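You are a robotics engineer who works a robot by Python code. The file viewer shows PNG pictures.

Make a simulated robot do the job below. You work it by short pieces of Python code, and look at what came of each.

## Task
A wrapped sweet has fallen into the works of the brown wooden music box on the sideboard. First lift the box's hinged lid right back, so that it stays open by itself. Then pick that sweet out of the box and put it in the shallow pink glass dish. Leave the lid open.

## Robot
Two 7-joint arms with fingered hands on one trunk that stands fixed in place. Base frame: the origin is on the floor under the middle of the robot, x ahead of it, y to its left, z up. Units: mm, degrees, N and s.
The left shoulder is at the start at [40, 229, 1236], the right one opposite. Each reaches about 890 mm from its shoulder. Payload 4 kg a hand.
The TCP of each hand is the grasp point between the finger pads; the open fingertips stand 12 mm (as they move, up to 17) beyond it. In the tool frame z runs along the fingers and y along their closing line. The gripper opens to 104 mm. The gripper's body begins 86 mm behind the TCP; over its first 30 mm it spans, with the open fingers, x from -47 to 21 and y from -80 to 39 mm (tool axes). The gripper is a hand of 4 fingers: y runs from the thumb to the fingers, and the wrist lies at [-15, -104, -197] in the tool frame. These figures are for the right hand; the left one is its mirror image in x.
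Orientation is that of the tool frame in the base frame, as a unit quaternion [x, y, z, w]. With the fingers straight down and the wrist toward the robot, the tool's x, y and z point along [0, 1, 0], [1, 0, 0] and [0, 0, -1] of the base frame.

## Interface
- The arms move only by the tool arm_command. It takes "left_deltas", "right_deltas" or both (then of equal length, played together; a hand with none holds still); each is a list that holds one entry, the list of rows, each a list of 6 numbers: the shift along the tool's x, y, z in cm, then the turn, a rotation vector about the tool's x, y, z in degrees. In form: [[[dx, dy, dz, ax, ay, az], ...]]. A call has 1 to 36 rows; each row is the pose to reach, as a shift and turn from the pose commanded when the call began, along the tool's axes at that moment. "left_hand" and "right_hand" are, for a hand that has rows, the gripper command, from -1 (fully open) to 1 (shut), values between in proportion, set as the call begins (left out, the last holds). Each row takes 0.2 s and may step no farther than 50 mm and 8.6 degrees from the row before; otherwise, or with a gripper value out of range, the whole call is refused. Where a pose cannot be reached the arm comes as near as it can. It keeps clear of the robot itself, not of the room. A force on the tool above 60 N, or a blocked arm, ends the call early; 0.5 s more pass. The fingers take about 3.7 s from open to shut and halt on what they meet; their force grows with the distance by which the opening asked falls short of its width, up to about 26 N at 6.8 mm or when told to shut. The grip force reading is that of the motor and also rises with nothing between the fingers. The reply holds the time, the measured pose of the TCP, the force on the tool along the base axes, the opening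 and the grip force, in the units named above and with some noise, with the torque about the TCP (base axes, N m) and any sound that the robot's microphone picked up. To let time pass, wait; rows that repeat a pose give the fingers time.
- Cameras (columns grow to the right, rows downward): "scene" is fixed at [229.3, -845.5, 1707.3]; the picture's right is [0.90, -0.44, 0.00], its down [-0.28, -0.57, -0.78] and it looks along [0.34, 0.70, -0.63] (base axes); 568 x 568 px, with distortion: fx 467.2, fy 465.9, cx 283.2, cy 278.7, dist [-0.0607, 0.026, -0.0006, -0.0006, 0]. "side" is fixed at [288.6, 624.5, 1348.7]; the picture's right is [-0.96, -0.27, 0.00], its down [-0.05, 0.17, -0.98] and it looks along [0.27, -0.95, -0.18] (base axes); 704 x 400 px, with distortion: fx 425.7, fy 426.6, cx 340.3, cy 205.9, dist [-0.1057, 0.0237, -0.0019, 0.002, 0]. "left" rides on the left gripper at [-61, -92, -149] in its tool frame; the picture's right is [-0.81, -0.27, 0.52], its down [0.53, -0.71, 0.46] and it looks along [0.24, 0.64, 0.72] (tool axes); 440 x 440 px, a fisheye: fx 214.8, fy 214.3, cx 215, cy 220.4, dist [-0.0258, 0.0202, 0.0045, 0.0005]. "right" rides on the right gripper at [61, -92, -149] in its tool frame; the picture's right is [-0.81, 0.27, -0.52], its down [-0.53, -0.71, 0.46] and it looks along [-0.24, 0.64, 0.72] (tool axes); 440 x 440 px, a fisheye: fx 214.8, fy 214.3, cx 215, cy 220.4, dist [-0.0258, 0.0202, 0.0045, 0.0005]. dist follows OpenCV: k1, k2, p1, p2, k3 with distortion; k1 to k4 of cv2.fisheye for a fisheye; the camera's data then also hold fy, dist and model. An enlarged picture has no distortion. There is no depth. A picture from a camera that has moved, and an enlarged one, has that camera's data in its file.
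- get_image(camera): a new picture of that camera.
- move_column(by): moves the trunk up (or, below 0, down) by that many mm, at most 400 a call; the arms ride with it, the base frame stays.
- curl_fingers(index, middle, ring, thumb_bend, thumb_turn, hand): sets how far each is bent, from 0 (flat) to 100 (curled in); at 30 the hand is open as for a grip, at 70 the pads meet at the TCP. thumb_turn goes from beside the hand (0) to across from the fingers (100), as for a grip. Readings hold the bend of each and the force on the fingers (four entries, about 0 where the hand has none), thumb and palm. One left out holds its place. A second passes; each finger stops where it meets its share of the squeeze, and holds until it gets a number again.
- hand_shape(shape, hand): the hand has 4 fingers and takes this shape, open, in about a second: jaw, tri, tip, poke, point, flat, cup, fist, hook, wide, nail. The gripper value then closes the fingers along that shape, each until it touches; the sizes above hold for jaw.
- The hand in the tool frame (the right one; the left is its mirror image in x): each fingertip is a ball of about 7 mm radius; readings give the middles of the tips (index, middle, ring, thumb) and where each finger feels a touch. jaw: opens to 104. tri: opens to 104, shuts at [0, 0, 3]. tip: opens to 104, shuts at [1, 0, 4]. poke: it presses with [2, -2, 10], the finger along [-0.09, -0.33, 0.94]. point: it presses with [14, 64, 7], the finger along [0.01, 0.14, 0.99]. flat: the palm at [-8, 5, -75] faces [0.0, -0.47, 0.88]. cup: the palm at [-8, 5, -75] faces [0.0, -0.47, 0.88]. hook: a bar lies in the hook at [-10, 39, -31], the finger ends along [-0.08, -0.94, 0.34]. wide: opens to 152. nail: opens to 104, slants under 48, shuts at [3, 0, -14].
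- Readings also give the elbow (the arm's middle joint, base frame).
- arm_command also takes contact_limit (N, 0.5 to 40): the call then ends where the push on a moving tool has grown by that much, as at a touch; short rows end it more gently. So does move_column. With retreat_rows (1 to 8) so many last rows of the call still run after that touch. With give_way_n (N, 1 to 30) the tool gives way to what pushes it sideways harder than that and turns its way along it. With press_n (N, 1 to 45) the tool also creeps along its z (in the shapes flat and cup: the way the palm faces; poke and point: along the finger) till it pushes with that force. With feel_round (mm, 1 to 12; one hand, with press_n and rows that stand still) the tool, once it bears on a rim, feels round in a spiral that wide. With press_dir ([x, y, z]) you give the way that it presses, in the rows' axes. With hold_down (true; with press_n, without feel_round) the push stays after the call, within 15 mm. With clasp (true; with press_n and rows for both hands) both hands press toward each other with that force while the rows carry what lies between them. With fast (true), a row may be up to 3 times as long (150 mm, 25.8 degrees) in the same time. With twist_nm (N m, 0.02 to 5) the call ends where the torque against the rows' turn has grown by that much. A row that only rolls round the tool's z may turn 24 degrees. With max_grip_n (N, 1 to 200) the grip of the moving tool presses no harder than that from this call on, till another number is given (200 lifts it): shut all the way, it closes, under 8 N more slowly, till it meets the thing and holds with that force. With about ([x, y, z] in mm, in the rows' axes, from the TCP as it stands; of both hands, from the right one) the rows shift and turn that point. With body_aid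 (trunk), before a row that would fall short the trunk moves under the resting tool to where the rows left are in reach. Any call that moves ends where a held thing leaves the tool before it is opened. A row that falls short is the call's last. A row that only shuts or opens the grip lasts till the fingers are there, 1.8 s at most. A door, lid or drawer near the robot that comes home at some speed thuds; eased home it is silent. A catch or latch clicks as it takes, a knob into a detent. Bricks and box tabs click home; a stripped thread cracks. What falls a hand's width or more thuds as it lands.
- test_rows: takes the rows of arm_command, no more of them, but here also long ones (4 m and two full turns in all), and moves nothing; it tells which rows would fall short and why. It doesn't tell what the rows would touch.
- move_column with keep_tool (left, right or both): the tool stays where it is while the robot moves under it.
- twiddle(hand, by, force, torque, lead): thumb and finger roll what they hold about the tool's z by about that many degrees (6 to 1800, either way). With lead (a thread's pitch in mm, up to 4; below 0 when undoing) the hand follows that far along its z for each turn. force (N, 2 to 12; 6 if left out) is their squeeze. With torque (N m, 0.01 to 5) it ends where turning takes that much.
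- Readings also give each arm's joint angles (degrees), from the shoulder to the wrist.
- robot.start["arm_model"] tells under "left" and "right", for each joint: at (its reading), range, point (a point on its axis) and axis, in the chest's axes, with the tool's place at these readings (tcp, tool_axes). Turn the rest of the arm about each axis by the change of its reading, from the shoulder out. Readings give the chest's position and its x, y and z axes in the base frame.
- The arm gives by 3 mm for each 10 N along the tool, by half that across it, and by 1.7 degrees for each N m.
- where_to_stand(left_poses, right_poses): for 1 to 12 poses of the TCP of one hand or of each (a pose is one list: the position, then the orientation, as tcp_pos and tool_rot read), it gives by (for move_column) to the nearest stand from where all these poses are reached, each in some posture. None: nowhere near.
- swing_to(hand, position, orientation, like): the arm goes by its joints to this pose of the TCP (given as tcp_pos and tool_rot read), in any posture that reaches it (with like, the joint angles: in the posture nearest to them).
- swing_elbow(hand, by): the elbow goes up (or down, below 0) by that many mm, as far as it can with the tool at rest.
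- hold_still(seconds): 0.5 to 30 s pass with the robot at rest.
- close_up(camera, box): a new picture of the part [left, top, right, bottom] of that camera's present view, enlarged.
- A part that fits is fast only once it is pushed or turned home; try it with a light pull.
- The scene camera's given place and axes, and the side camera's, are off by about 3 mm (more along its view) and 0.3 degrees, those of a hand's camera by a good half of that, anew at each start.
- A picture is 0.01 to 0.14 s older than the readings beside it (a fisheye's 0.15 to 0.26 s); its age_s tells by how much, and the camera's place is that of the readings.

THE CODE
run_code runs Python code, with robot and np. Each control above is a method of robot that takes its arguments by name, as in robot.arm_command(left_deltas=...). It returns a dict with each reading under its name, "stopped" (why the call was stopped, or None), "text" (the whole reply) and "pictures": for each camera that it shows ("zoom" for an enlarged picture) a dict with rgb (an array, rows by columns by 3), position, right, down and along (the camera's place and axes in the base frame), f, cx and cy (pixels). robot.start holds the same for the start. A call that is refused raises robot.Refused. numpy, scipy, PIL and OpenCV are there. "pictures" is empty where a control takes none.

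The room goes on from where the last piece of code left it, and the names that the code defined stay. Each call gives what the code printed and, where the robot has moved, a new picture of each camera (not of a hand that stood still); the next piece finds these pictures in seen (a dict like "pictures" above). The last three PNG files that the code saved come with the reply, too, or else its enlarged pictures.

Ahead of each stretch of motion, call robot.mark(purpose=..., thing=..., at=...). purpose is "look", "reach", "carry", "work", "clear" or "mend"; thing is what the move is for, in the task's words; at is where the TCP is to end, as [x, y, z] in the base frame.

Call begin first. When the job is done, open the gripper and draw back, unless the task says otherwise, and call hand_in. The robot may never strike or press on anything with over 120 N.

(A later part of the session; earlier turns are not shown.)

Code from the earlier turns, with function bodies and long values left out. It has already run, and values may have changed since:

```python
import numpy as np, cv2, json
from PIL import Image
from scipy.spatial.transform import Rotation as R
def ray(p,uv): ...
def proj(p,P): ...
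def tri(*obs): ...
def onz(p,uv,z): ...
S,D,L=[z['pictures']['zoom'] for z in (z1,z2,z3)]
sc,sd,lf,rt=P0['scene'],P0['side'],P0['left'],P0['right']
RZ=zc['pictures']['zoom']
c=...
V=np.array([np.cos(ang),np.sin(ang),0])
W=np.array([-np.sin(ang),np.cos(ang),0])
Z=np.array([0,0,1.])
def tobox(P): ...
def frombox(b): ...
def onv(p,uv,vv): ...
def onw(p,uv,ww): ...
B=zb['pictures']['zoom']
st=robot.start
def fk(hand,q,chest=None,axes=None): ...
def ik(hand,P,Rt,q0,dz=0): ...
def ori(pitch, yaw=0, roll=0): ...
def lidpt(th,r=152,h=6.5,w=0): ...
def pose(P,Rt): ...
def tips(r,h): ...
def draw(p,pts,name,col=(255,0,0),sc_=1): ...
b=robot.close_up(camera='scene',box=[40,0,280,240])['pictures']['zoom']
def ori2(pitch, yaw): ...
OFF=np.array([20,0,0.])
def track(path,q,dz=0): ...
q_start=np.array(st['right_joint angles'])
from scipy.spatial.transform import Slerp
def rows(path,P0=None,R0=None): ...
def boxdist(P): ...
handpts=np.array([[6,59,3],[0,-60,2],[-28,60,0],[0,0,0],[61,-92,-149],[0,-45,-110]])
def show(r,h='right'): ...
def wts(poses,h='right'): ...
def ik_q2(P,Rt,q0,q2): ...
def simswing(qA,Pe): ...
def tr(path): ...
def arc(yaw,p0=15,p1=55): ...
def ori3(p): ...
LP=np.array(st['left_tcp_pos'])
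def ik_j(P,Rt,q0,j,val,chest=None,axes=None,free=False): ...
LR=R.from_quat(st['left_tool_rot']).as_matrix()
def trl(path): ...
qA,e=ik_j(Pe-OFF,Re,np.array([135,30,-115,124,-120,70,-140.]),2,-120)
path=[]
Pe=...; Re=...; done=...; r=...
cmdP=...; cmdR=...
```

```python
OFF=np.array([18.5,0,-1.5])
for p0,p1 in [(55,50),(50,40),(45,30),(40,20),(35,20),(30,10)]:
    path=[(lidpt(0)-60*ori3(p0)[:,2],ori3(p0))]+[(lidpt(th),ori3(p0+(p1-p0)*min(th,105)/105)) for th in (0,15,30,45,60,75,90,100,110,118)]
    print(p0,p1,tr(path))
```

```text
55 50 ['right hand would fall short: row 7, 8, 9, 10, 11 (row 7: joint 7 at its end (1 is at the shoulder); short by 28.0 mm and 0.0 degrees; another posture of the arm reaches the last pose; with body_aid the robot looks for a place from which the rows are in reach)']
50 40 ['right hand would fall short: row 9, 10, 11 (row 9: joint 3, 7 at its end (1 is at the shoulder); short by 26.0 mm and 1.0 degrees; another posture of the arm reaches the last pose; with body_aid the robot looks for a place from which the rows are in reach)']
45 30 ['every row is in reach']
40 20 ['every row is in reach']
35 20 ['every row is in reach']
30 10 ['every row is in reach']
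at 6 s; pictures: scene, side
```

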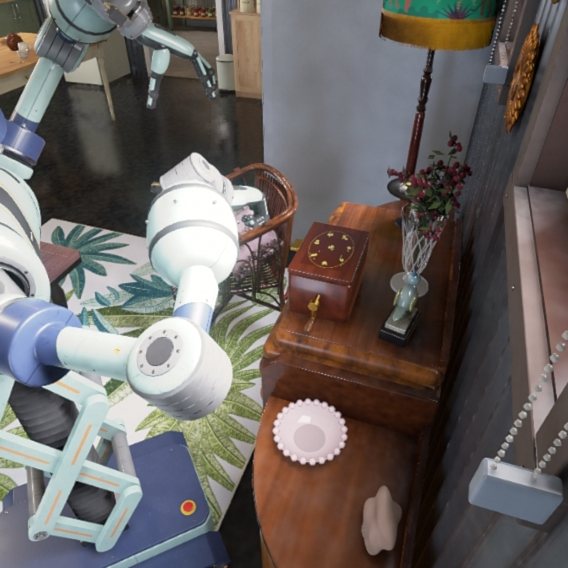

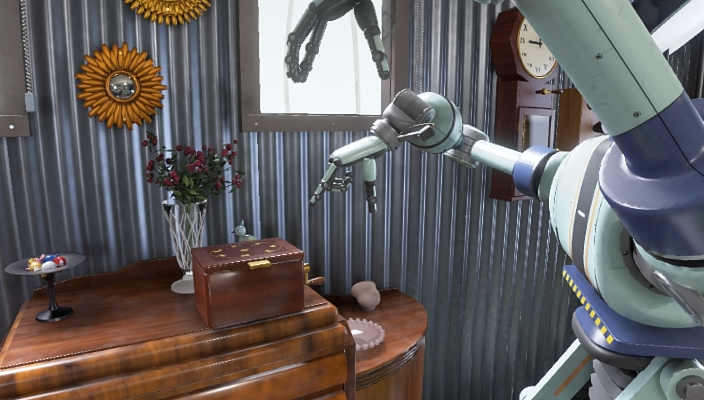

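```python
from scipy.interpolate import CubicSpline, PchipInterpolator
def smooth(way,mm=35,deg=7.5,minrows=2,ease=True):
    Ps=np.array([cmdP]+[w[0] for w in way]);Rs=R.from_matrix([cmdR]+[w[1] for w in way])
    d=[max(np.linalg.norm(Ps[i+1]-Ps[i])/mm,np.degrees((Rs[i].inv()*Rs[i+1]).magnitude())/deg,1e-3) for i in range(len(Ps)-1)]
    t=np.r_[0,np.cumsum(d)];sp=PchipInterpolator(t,Ps) if len(Ps)>2 else (lambda s:Ps[0]+(Ps[1]-Ps[0])*s/t[-1]);sl=Slerp(t,Rs)
    n=max(minrows,int(np.ceil(t[-1]))+(1 if ease else 0))
    while True:
        wgt=np.ones(n)
        if ease and n>2: wgt[0]=wgt[-1]=0.5
        ss=np.minimum(np.cumsum(wgt)/wgt.sum()*t[-1],t[-1])
        path=[(np.array(sp(s)),sl(s).as_matrix()) for s in ss]
        PP=np.array([cmdP]+[p for p,_ in path])
        if np.linalg.norm(np.diff(PP,axis=0),axis=1).max()<49: return path
        n+=1
def go(path,**kw):
    global cmdP,cmdR,last
    r=robot.arm_command(right_deltas=rows(path),**kw);last=r
    if r['stopped'] is None: cmdP,cmdR=path[-1]
    else: cmdP,cmdR=np.array(r['right_tcp_pos']),R.from_quat(r['right_tool_rot']).as_matrix()
    show(r);print('  err',np.array(r['right_tcp_pos'])-path[-1][0],np.degrees((R.from_quat(r['right_tool_rot'])*R.from_matrix(path[-1][1]).inv()).as_rotvec()))
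    return r
def g(wd): return 1-2*wd/104
Rg=ori3(30)
G=frombox([-82,0,1096.5])-3*Rg[:,2]
path=smooth([(G-35*Rg[:,2],Rg)]);print(len(path),tr(path))
print([round(boxdist(p+handpts@T.T)) for p,T in path])
robot.mark(purpose='reach',thing="the music box's hinged lid",at=[float(a) for a in G])
r=go(path,right_hand=g(62))
a=robot.close_up(camera='side',box=[220,205,360,290])['pictures']['zoom']
uv=proj(r['pictures']['right'],G)[0];print(uv)
b=robot.close_up(camera='right',box=[int(uv[0]-50),int(uv[1]-40),int(uv[0]+50),int(uv[1]+60)])['pictures']['zoom']
c=robot.close_up(camera='left',box=[265,180,345,260])['pictures']['zoom']
tabpts=np.array([frombox([v_,w_,z_]) for v_ in(-89.5,-70) for w_ in(-20,20) for z_ in(1093,1100.3)])
for p,n in((a,'a'),(b,'b'),(c,'c')): draw(p,np.vstack([tabpts,tips(r,'right')[[0,3]]]),n+'.png')
```

```text
9 ['every row is in reach']
[111, 103, 93, 82, 72, 63, 54, 47, 44]
t 7.9 stopped None
  tcp_pos [617.8, -38.0, 1117.7]
  tool_rot [0.329, 0.801, -0.191, 0.463]
  ft_force [-0.5, 0.0, -0.4]
  moment [-0.01, -0.01, -0.01]
  width 62.7
  grip_force 0.1
  bend [46.0, 93.0, 95.0, 45.0, 100.0]
  finger forces [0.0, 0.0, 0.0, 0.0, 0.0, 0.1]
  fingertips [[0.1, 38.1, 4.4], [-9.4, -2.8, -47.8], [-25.0, -7.1, -54.5], [0.6, -38.6, 2.8]]
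  joint angles [105.1, 16.6, -107.7, 108.0, -147.6, 84.9, -144.9]
  elbow [370.9, -300.7, 1315.6]
  box [-117.6    1.6 1117.7] chest [15.4, -0.3, 1241.5]
  tips box [[-113.9, 39.7, 1115.4], [-154.4, -1.2, 1149.7], [-152.4, -5.5, 1166.6], [-115.4, -37.0, 1115.8]]
["right joints allow a turn about the tool's z of: [60.0, -30.0]"]
  err [-0.8  3.   2.2] [-0.1 -0.   0.1]
Traceback (most recent call last):
  File "code23", line 31, in <module>
    uv=proj(r['pictures']['right'],G)[0];print(uv)
            ~~~~~~~~~~~~~^^^^^^^^^
KeyError: 'right'
at 8 s; pictures: scene, right, side, 126_zoom.png
```

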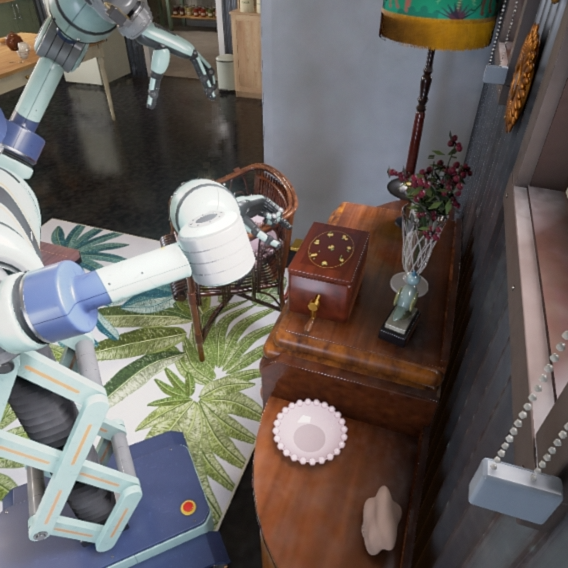

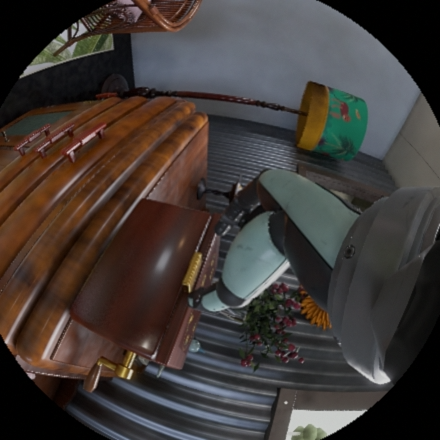

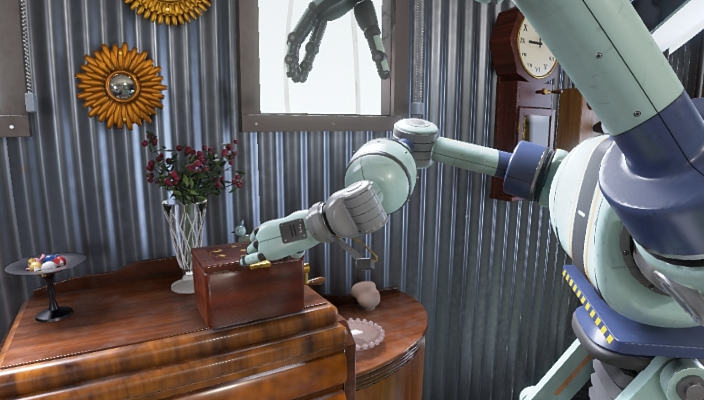

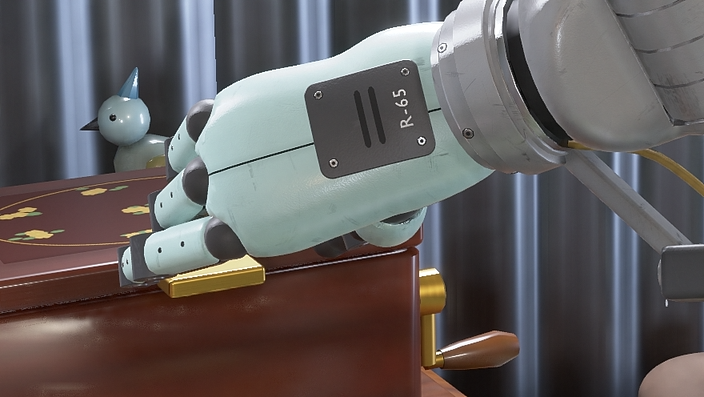

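```python
def zoom_at(cam,P,half,p=None):
    p=p or robot.get_image(camera=cam)['pictures'][cam]
    uv=proj(p,P)[0];H,Wd=p['rgb'].shape[:2]
    hx=half*(Wd/H)
    return robot.close_up(camera=cam,box=[int(max(0,uv[0]-hx)),int(max(0,uv[1]-half)),int(min(Wd,uv[0]+hx)),int(min(H,uv[1]+half))])['pictures']['zoom']
r=robot.get_image(camera='right');print(r['text'][:1500])
b=zoom_at('right',G,45);c=zoom_at('scene',G,48)
tabpts=np.array([frombox([v_,w_,z_]) for v_ in(-89.5,-70) for w_ in(-20,20) for z_ in(1093,1100.3)])
for p,n in((b,'b'),(c,'c')): draw(p,np.vstack([tabpts,tips(last,'right')[[0,3]]]),n+'.png',sc_=2)
```

```text
taken
at 8 s; pictures: b.png, c.png
```

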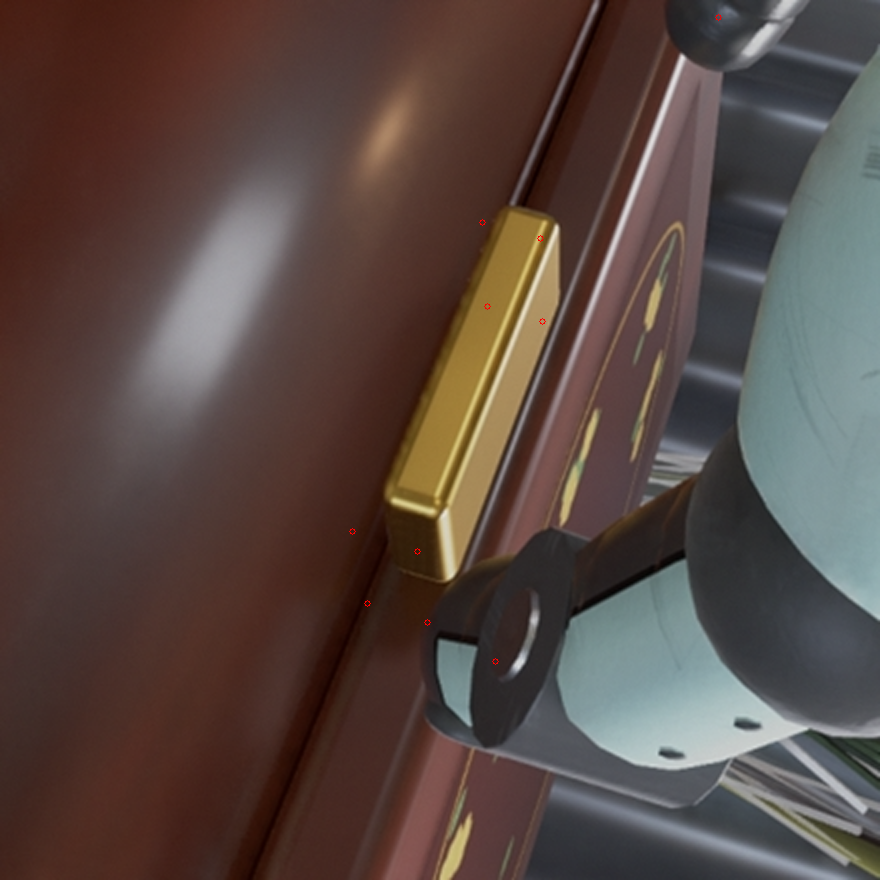

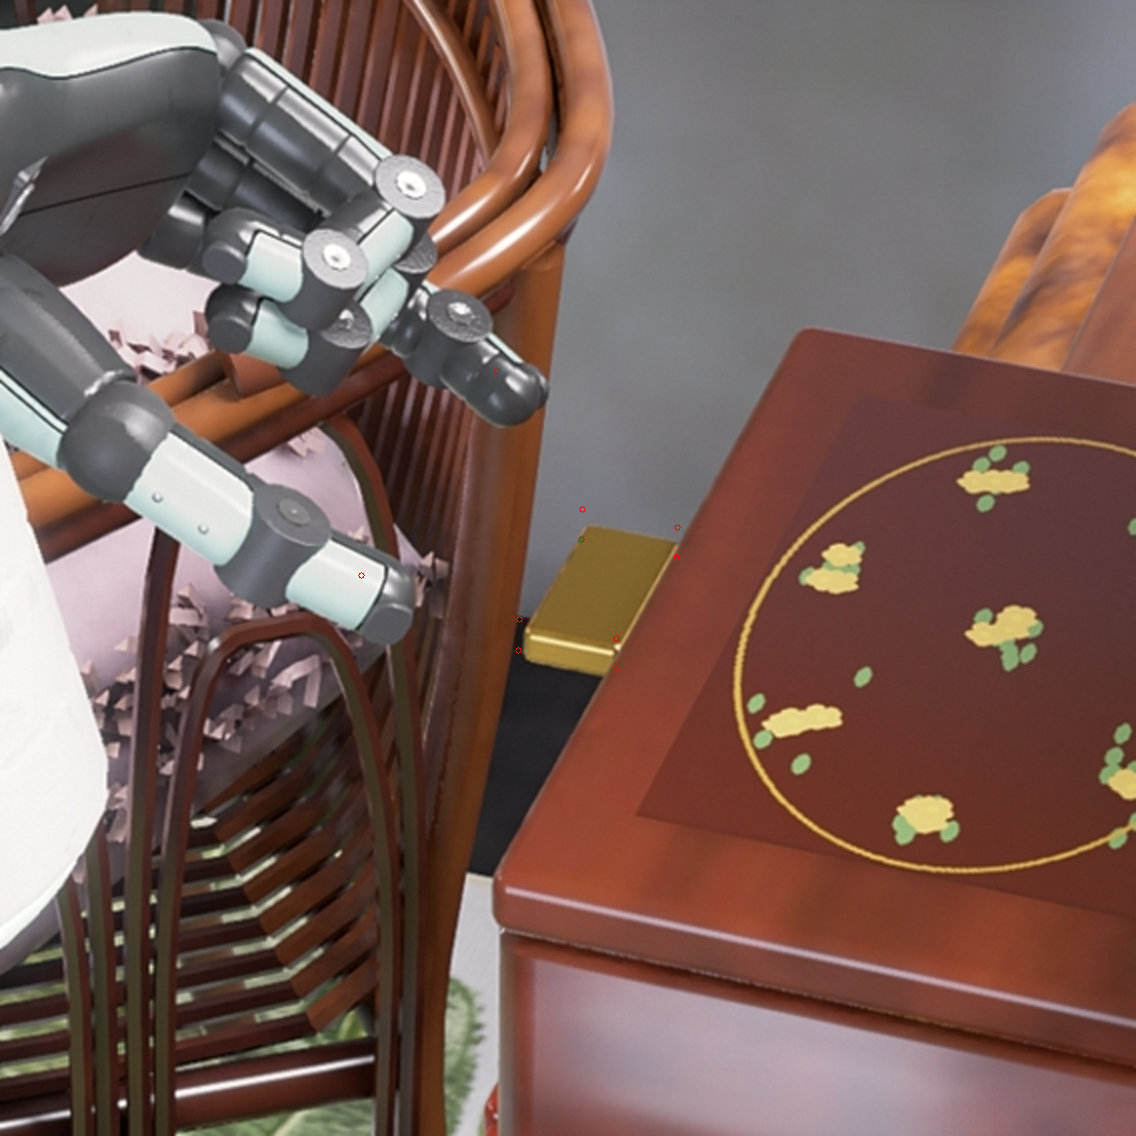

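```python
Tn=R.from_quat(last['right_tool_rot']).as_matrix()
camoff=(rt['position']-np.array(st['right_tcp_pos']))@R.from_quat(st['right_tool_rot']).as_matrix();print(camoff)
print('tcp from cam',b['position']-Tn@camoff,last['right_tcp_pos'],cmdP)
print(proj(c,tips(last,'right')[[0,3]])*2)
h=lambda x,y:(x/2-.25,y/2-.25)
for n,ub,uc,uB in [('topFL',(560,218),(586,526),(240,203)),('topFR',(446,510),(525,630),(398,179)),('botFR',(383,496),(524,659),(399,207)),('topBR',(452,583),(617,646),(370,157))]:
    X,e=tri((b,h(*ub)),(c,h(uc[0]-13,uc[1]-26)));X2,e2=tri((b,h(*ub)),(c,h(*uc)),(B,uB));X3,e3=tri((b,h(*ub)),(B,uB))
    print(n,tobox(X),e,tobox(X2),e2,tobox(X3),e3)
for n,ub,ur,ul in [('topFL',(560,218),(92,174),(102,277)),('topFR',(446,510),(104,213),(144,282))]:
    X,e=tri((b,h(*ub)),(RZ,ur));X2,e2=tri((b,h(*ub)),(L,ul));print(n,tobox(X),e,tobox(X2),e2)
draw(a,np.vstack([tabpts,tips(last,'right')[[0,3]]]),'a.png',sc_=2)
```

```text
[  62.   -92.6 -150.4]
tcp from cam [ 618.5  -38.4 1118.7] [617.8, -38.0, 1117.7] [ 618.6  -41.  1115.5]
[[496.  370.6]
 [360.7 574.6]]
topFL [ -91.8   21.6 1101.7] [0.6 0.6] [ -89.4   20.  1100.1] [3.4 3.3 1.4] [ -94.4   20.4 1102.6] [0.1 0.1]
topFR [ -92.   -16.3 1101.6] [0.6 0.6] [ -89.5  -18.2 1100.1] [3.5 2.9 1.8] [ -96.2  -17.6 1102.9] [0.1 0.1]
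botFR [ -92.   -16.7 1094.9] [0.5 0.5] [ -89.5  -18.4 1093.1] [3.3 2.7 1.6] [ -95.7  -17.8 1095.9] [0.2 0.2]
topBR [ -73.4  -16.4 1101.8] [0.3 0.3] [ -70.8  -18.2 1100.3] [3.1 2.6 1.6] [ -76.9  -17.5 1102.8] [0.1 0.1]
topFL [ -89.2   22.4 1101. ] [1.3 1.3] [ -91.9   19.7 1102.2] [1.9 1.9]
topFR [ -88.9  -15.7 1100.9] [1.2 1.2] [ -91.9  -17.9 1102. ] [1.9 1.9]
at 8 s; pictures: a.png
```

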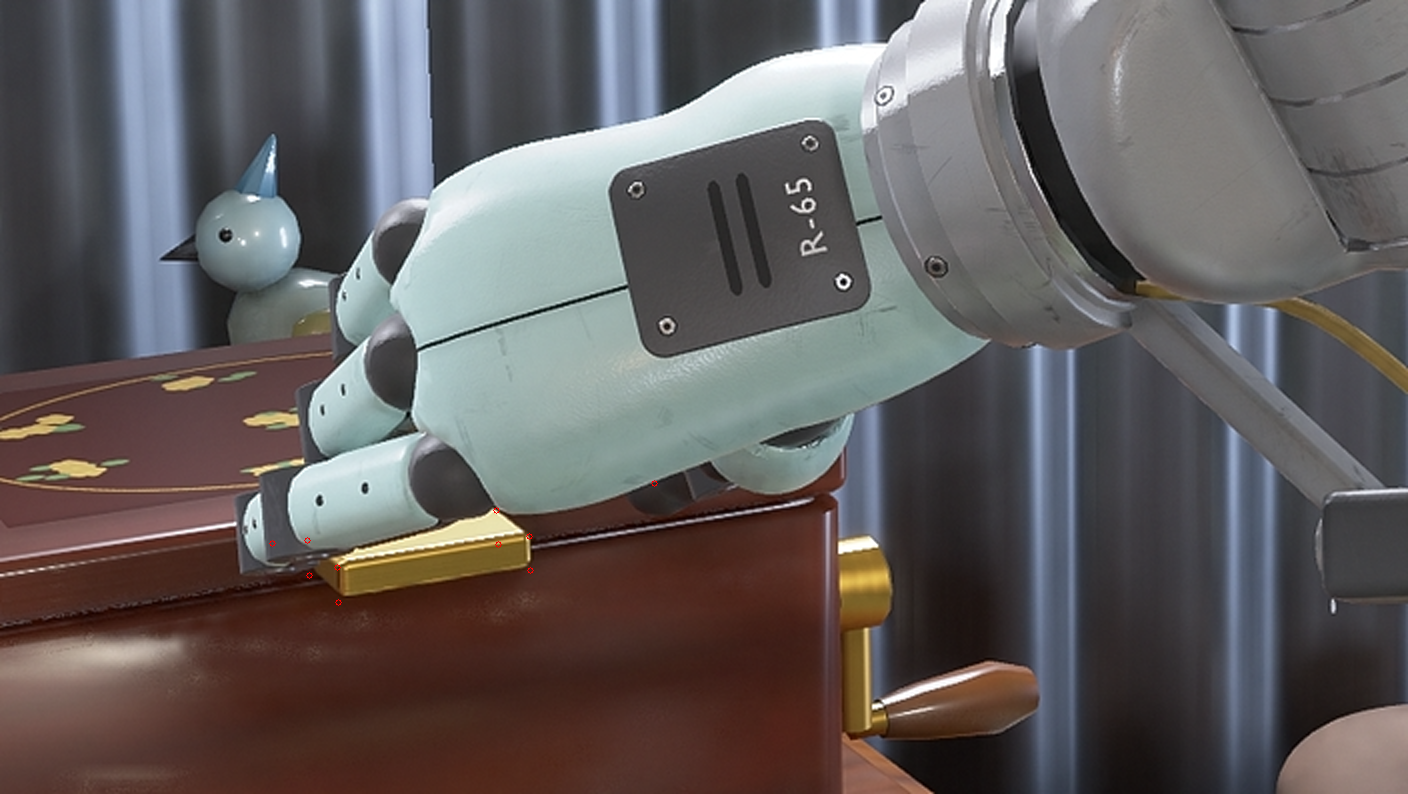

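```python
d=30.5*V+1.1*W-17.6*Z
r=go(smooth([(cmdP+d,Rg)],mm=14),right_hand=g(52))
b=zoom_at('right',G,45);c=zoom_at('scene',G,48)
for p,n in((b,'b'),(c,'c')): draw(p,np.vstack([tips(last,'right')[[0,3]]]),n+'.png',sc_=2)
```

```text
t 9.1 stopped None
  tcp_pos [639.8, -59.6, 1097.6]
  tool_rot [0.33, 0.801, -0.19, 0.461]
  ft_force [-0.5, 0.4, -0.1]
  moment [0.02, 0.0, 0.0]
  width 51.8
  grip_force 0.0
  bend [50.0, 93.0, 95.0, 50.0, 100.0]
  finger forces [0.0, 0.0, 0.0, 0.0, 0.0, 0.1]
  fingertips [[0.2, 33.0, 4.2], [-9.4, -2.8, -47.8], [-25.0, -7.1, -54.5], [0.5, -34.1, 3.6]]
  joint angles [106.1, 18.2, -113.0, 105.9, -149.0, 78.8, -142.7]
  elbow [368.8, -311.7, 1319.1]
  box [ -86.8    1.8 1097.6] chest [15.7, -0.3, 1241.4]
  tips box [[-83.3, 34.8, 1095.3], [-123.4, -1.0, 1129.7], [-121.4, -5.3, 1146.6], [-83.9, -32.3, 1095.4]]
["right joints allow a turn about the tool's z of: [130.0, -30.0]"]
  err [-1.2  2.2 -0.3] [0.1 0.1 0. ]
at 9 s; pictures: scene, right, side, b.png, c.png
```

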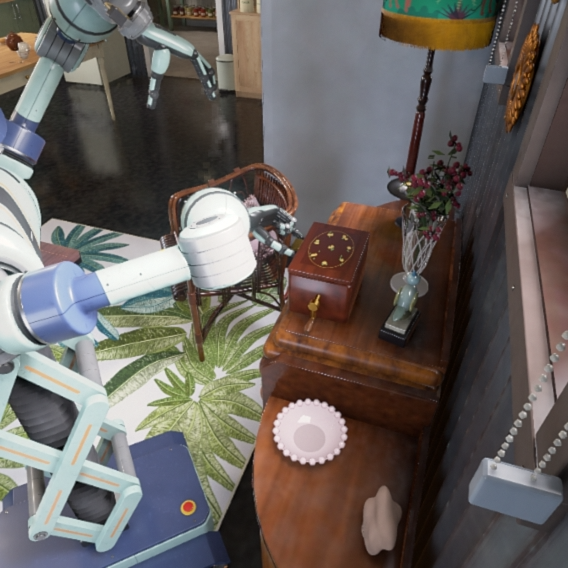

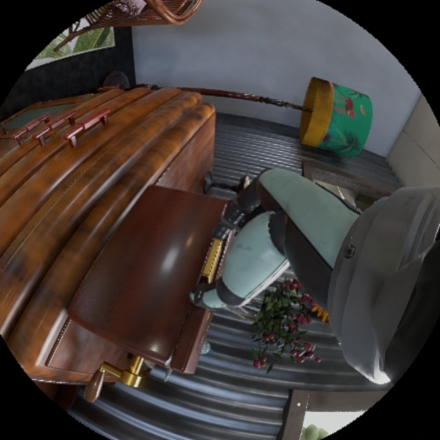

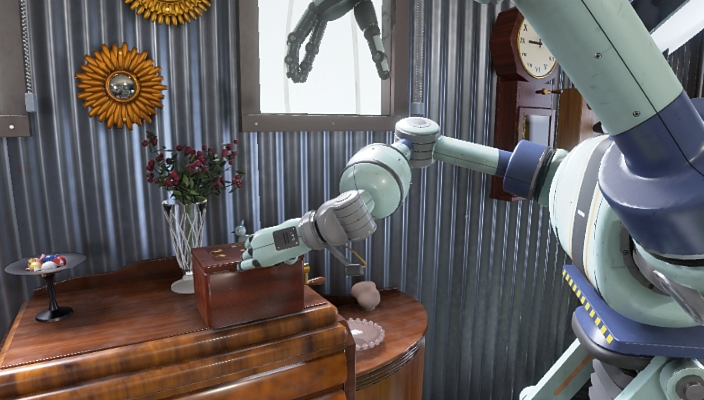

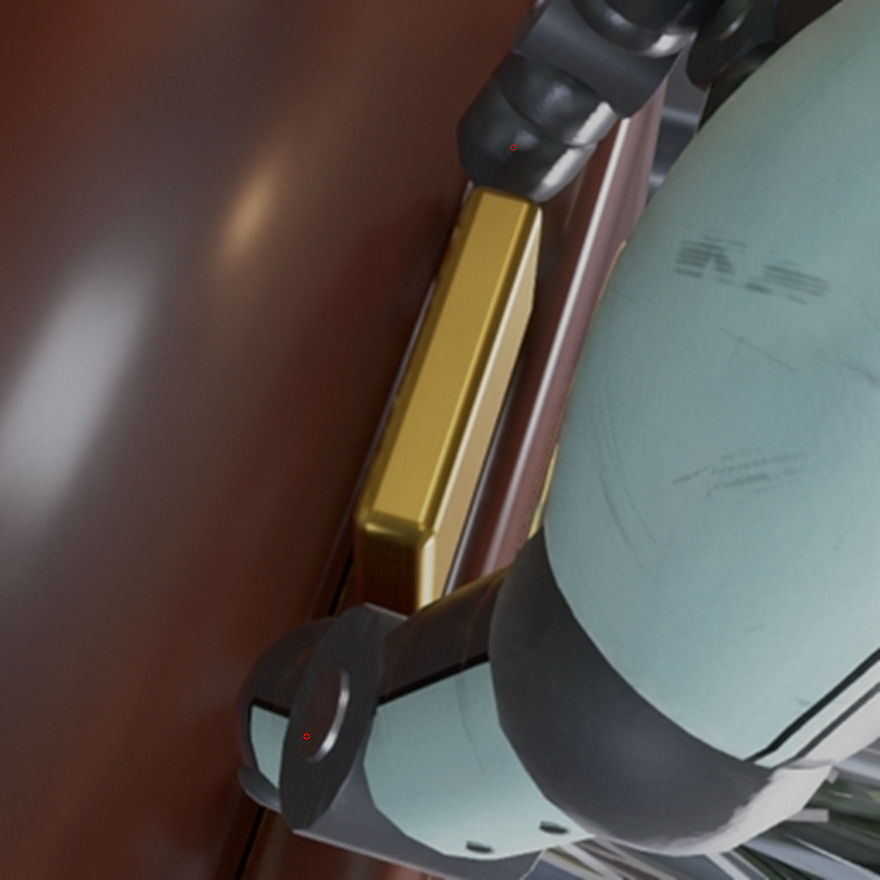

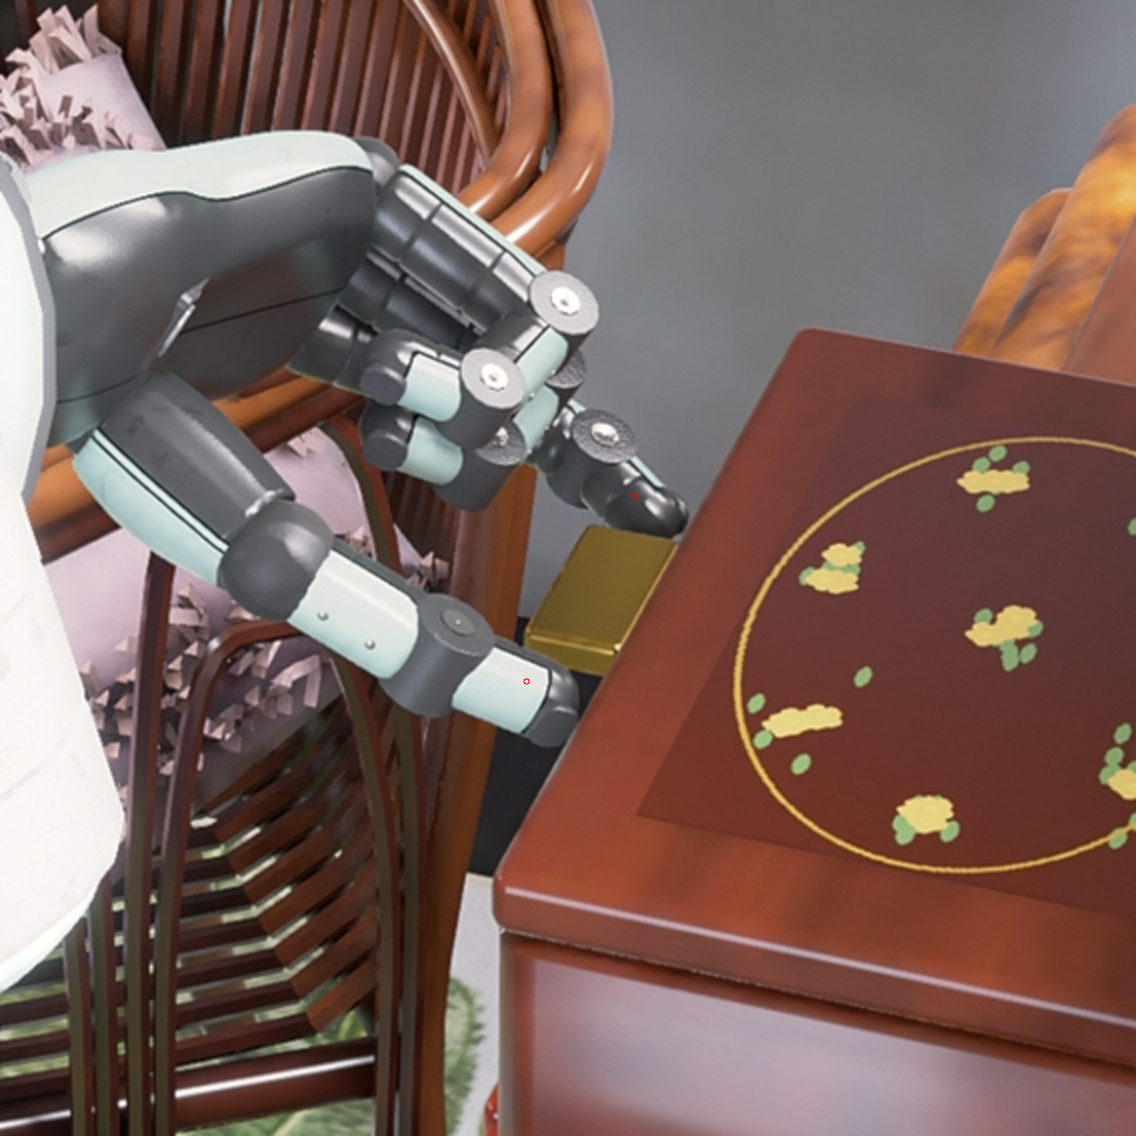

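```python
Pg=cmdP+2.2*Z+0.8*W
r=go([(Pg,Rg)]*3,right_hand=1,max_grip_n=9)
b=zoom_at('right',G,45);c=zoom_at('scene',G,48)
for p,n in((b,'b'),(c,'c')): draw(p,np.vstack([tips(last,'right')[[0,3]]]),n+'.png',sc_=2)
```

```text
t 10.1 stopped None
  tcp_pos [641.1, -58.2, 1100.0]
  tool_rot [0.33, 0.801, -0.19, 0.461]
  ft_force [0.6, 0.9, 0.3]
  moment [-0.02, 0.01, 0.02]
  width 36.7
  grip_force 7.3
  bend [56.0, 93.0, 95.0, 54.0, 100.0]
  finger forces [1.4, 0.1, 0.0, 0.1, 0.3, 0.0]
  fingertips [[0.0, 23.3, 3.6], [-9.4, -2.8, -47.8], [-25.0, -7.1, -54.5], [0.3, -29.1, 2.9]]
  joint angles [106.2, 18.0, -112.8, 105.6, -148.7, 78.7, -142.9]
  elbow [368.1, -311.7, 1321.2]
  box [ -86.9    3.7 1100. ] chest [15.8, -0.2, 1241.4]
  tips box [[-83.7, 27.0, 1098.2], [-123.5, 0.9, 1132.1], [-121.4, -3.4, 1149.0], [-84.5, -25.4, 1098.3]]
['right_touch: [[0.2, 17.2, 3.8], -, -, [0.5, -22.3, 2.7]]', "right joints allow a turn about the tool's z of: [130.0, -30.0]"]
  err [-0.5  3.  -0.1] [0.1 0.1 0. ]
at 10 s; pictures: scene, right, side, b.png, c.png
```

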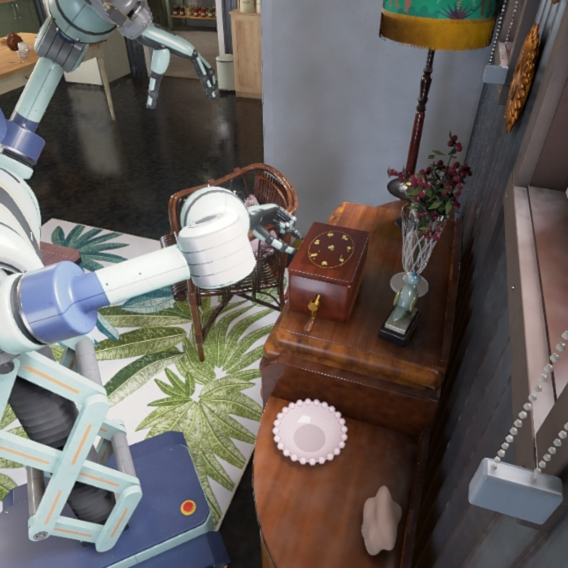

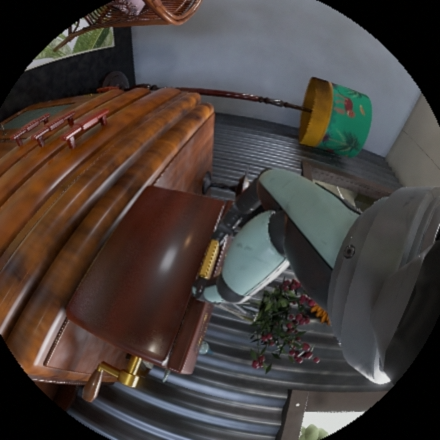

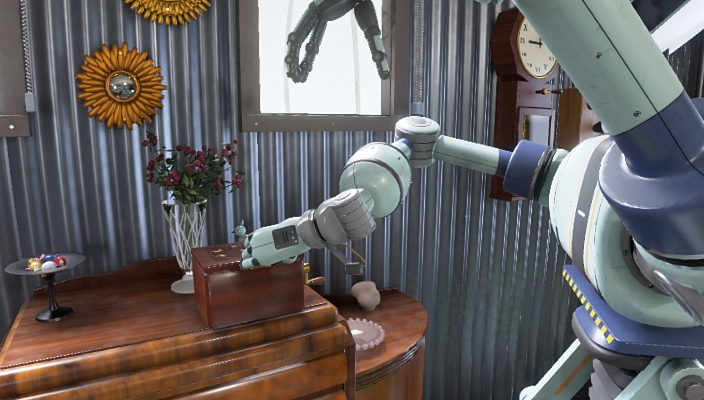

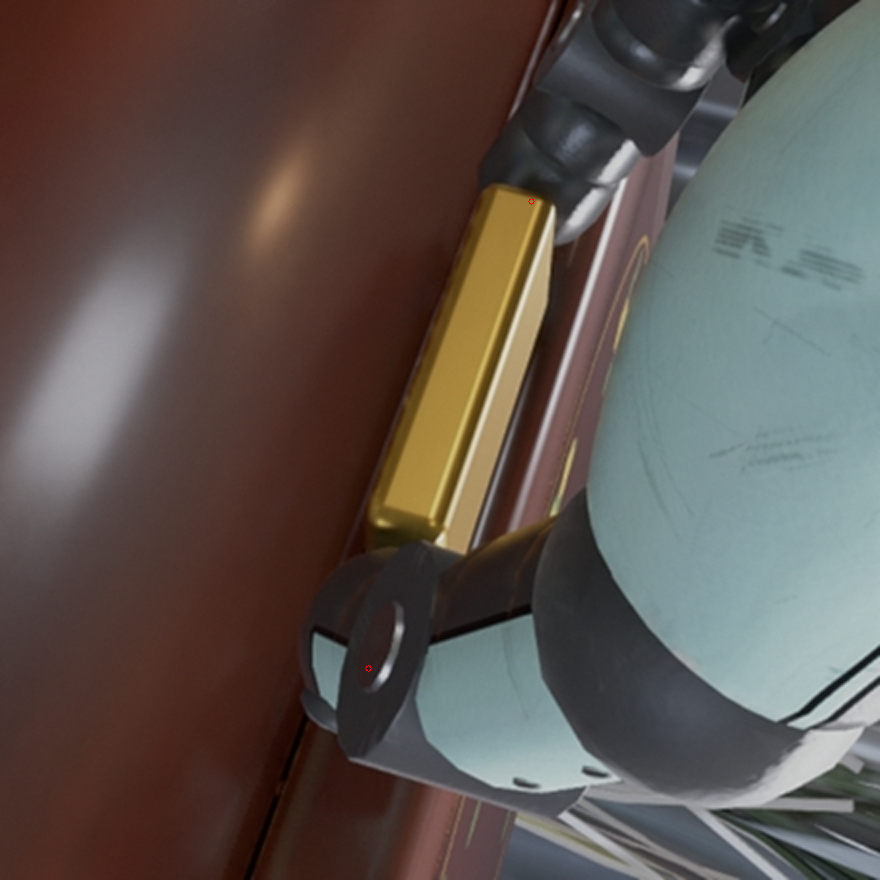

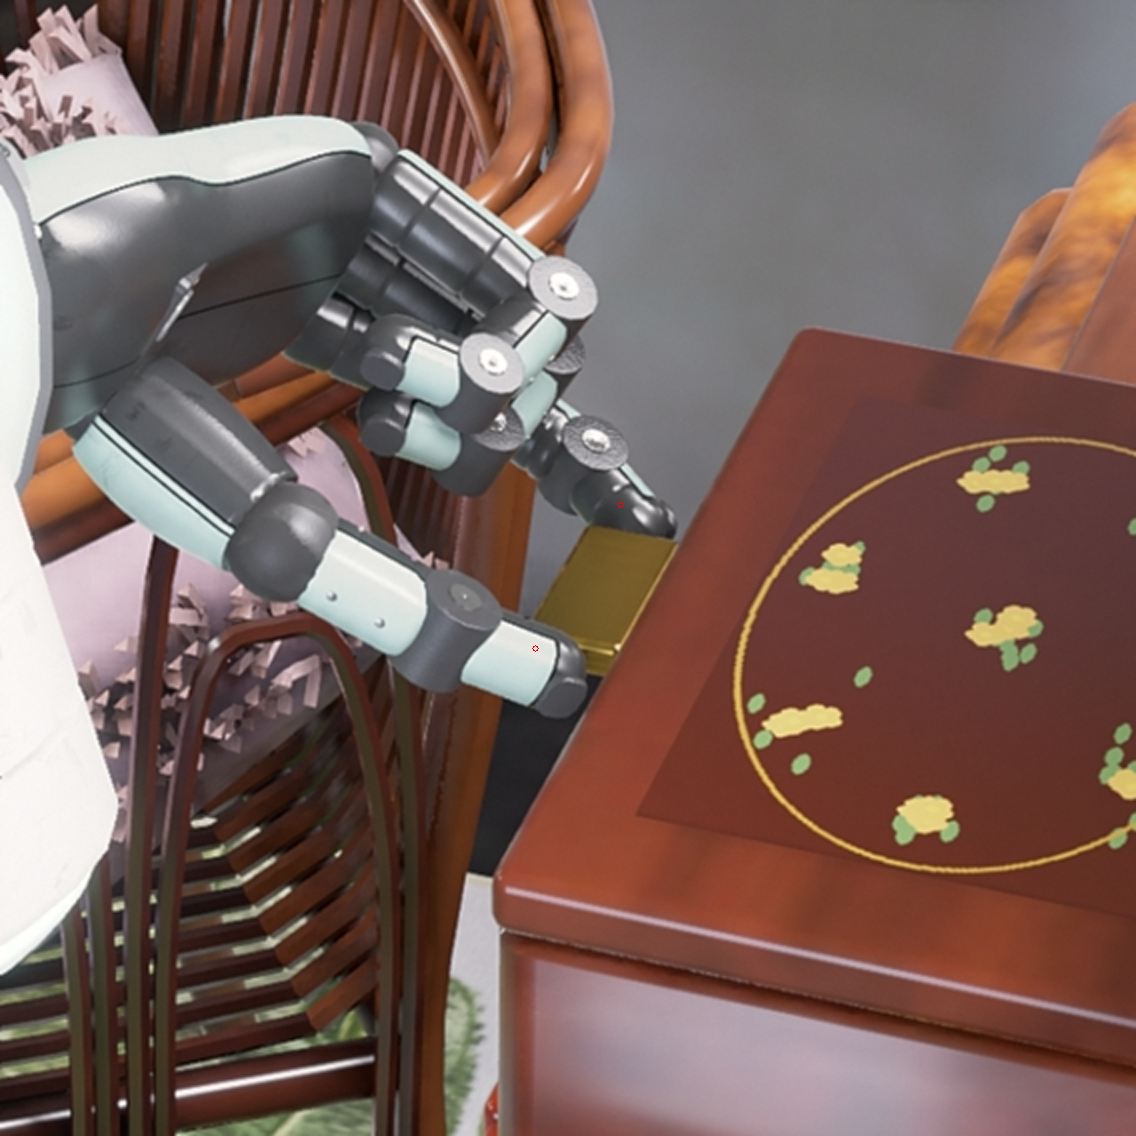

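```python
hz=robot.close_up(camera='scene',box=[280,255,370,325])['pictures']['zoom']
SC=np.array([2.5,-1.8,-1.6])
print(hz['rgb'].shape)
for n,uv in [('front seam',(501-13,928-26)),('front top',(498-13,880-26))]: print(n,onw(c,h(*uv),-98.5))
Image.fromarray(cv2.resize(hz['rgb'],None,fx=2,fy=2,interpolation=cv2.INTER_CUBIC)).save('a.png');print(hz['f'],c['f'])
```

```text
(568, 568, 3)
front seam [ -69.5  -98.5 1094.5]
front top [ -70.1  -98.5 1105.3]
2937.7 2749.3
at 10 s; pictures: a.png
```

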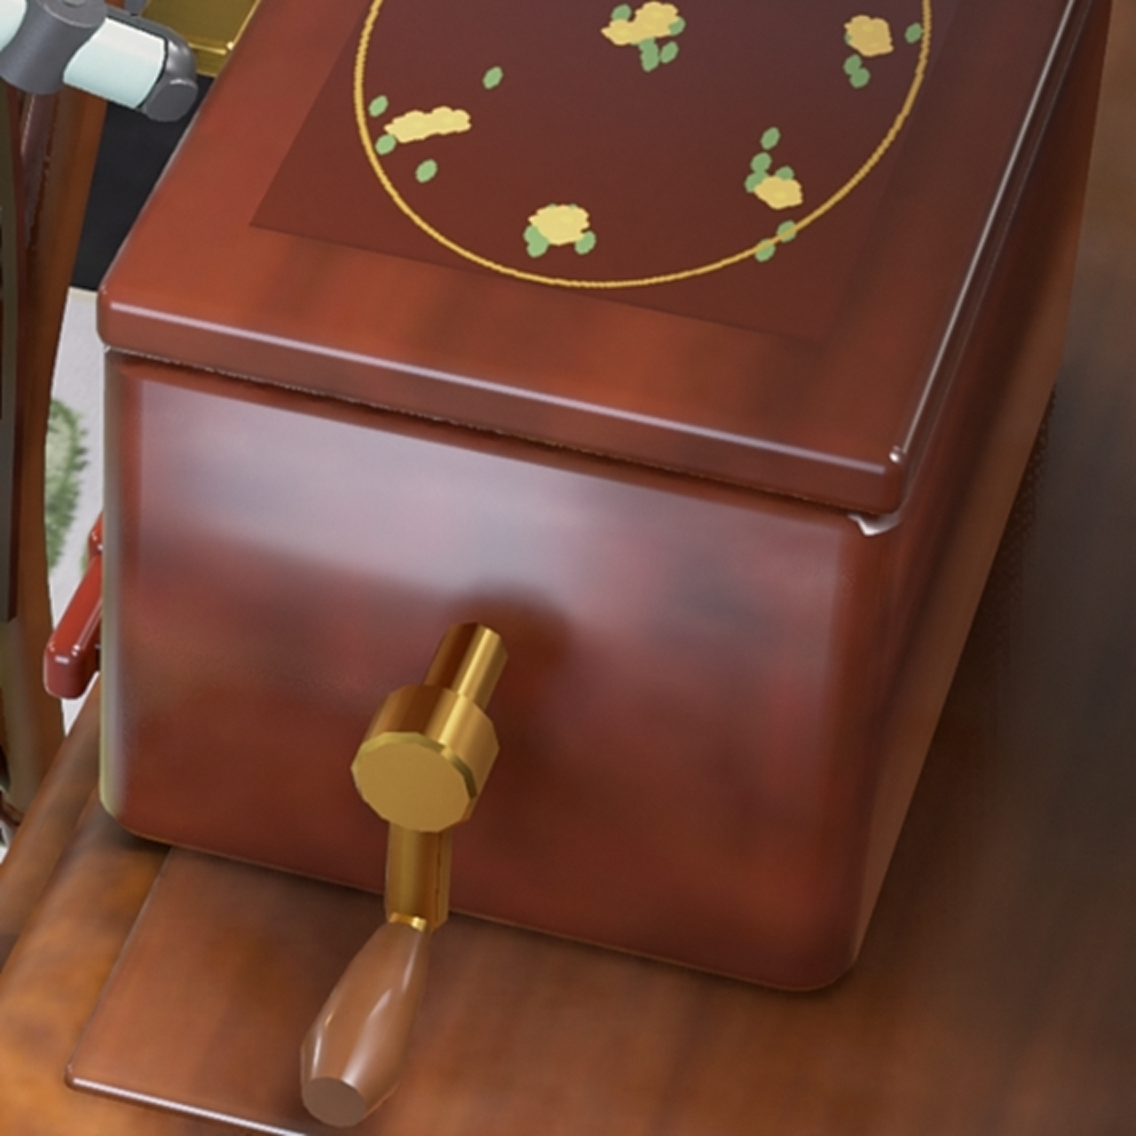

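```python
print(onw(hz,h(902-14,514-28),-98.5),onw(hz,h(103-14,346-28),-98.5))
HV,HZ=67.5,1093
rr,hh=151.5,5.2
base0=cmdP-lidpt(0,rr,hh)
def arcpose(th): return (base0+lidpt(th,rr,hh),Rg)
print(tr([arcpose(t) for t in (15,30,45,60,75,90,100,110,115)]))
robot.mark(purpose='work',thing="the music box's hinged lid",at=[float(a) for a in arcpose(105)[0]])
r=go([arcpose(t) for t in (1.5,5,10,16,22,28,34,39,42)])
c=robot.close_up(camera='scene',box=[260,170,410,320])['pictures']['zoom']
b=zoom_at('right',cmdP,45)
a=robot.close_up(camera='side',box=[175,175,345,345])['pictures']['zoom']
```

```text
[  67.9  -98.5 1094.1] [ -70.   -98.5 1094.3]
['every row is in reach']
t 12.2 stopped None
  tcp_pos [672.5, -91.7, 1201.0]
  tool_rot [0.33, 0.801, -0.19, 0.461]
  ft_force [2.1, 0.9, -2.0]
  moment [0.0, 0.02, 0.02]
  width 34.1
  grip_force 9.3
  bend [57.0, 100.0, 100.0, 56.0, 100.0]
  finger forces [9.2, 0.1, 0.1, 0.0, 7.6, 0.1]
  fingertips [[0.0, 23.3, 3.6], [-8.8, -1.7, -58.3], [-25.4, -4.3, -66.0], [1.2, -26.3, 2.5]]
  joint angles [115.3, 23.2, -108.6, 101.1, -137.8, 72.3, -155.2]
  elbow [341.6, -337.8, 1367.4]
  box [ -41.    2. 1201.] chest [17.2, 0.6, 1240.1]
  tips box [[-37.9, 25.3, 1199.2], [-87.0, 0.3, 1237.9], [-85.3, -2.3, 1256.1], [-39.4, -24.3, 1198.7]]
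['right_touch: [[0.6, 18.5, 4.4], -, -, [0.2, -21.1, 2.9]]', "right joints allow a turn about the tool's z of: [160.0, -10.0]"]
  err [ 0.8 -0.6  0.9] [0.1 0.1 0. ]
at 12 s; pictures: scene, right, side, 148_zoom.png, 150_zoom.png, 151_zoom.png
```

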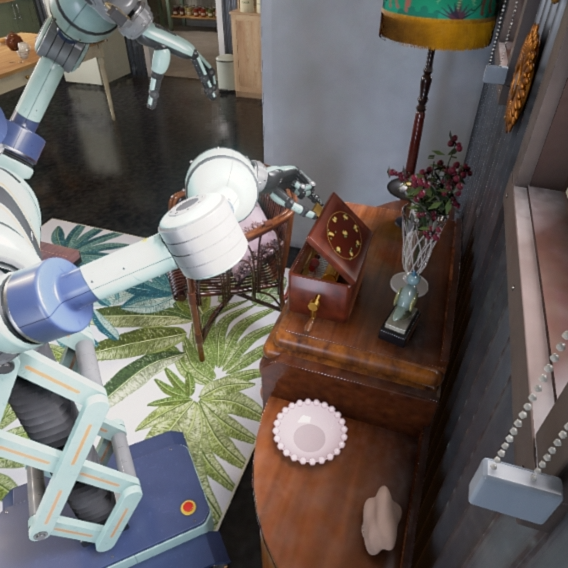

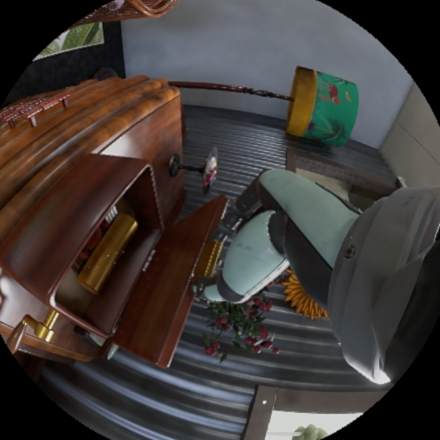

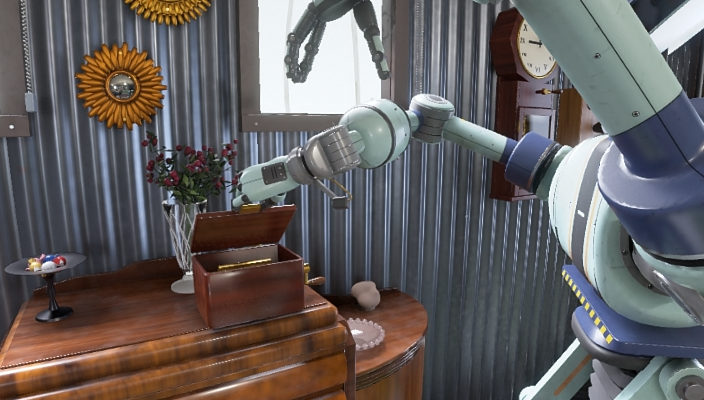

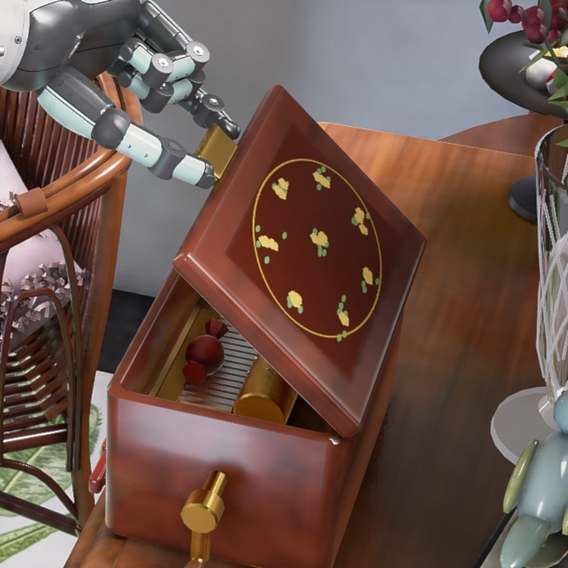

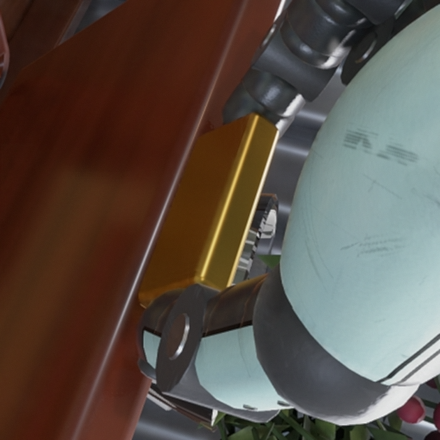

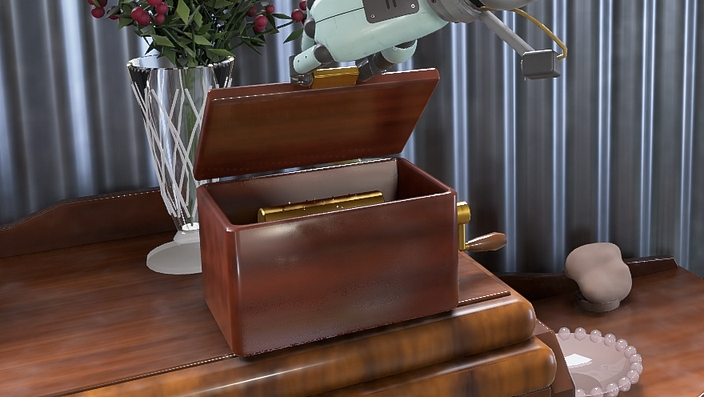

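```python
c42=c
hz2=robot.close_up(camera='scene',box=[280,230,370,320])['pictures']['zoom']
k=hz2['f']/c['f']
def scorr(p):
    p=dict(p);s=p['f']/2749.3;p['cx']+=6.5*s;p['cy']+=13*s;return p
def lidcorners(th,w=-98.5): return np.array([lidpt(th,r_,h_,w) for r_ in (0,138) for h_ in (1,13)])
draw(scorr(hz2),np.vstack([lidcorners(42),frombox([-70,-98.5,1094.3]),frombox([67.9,-98.5,1094.1])]),'a.png',sc_=2,col=(0,255,0))
rz=robot.get_image(camera='right')['pictures']['right']
R42=zoom_at('right',frombox([0,0,1070]),70)
Image.fromarray(cv2.resize(R42['rgb'],None,fx=2,fy=2,interpolation=cv2.INTER_CUBIC)).save('b.png')
print(tr([arcpose(t) for t in (60,75,90,100,110,115)]))
```

```text
['every row is in reach']
at 12 s; pictures: scene, side, a.png, b.png
```

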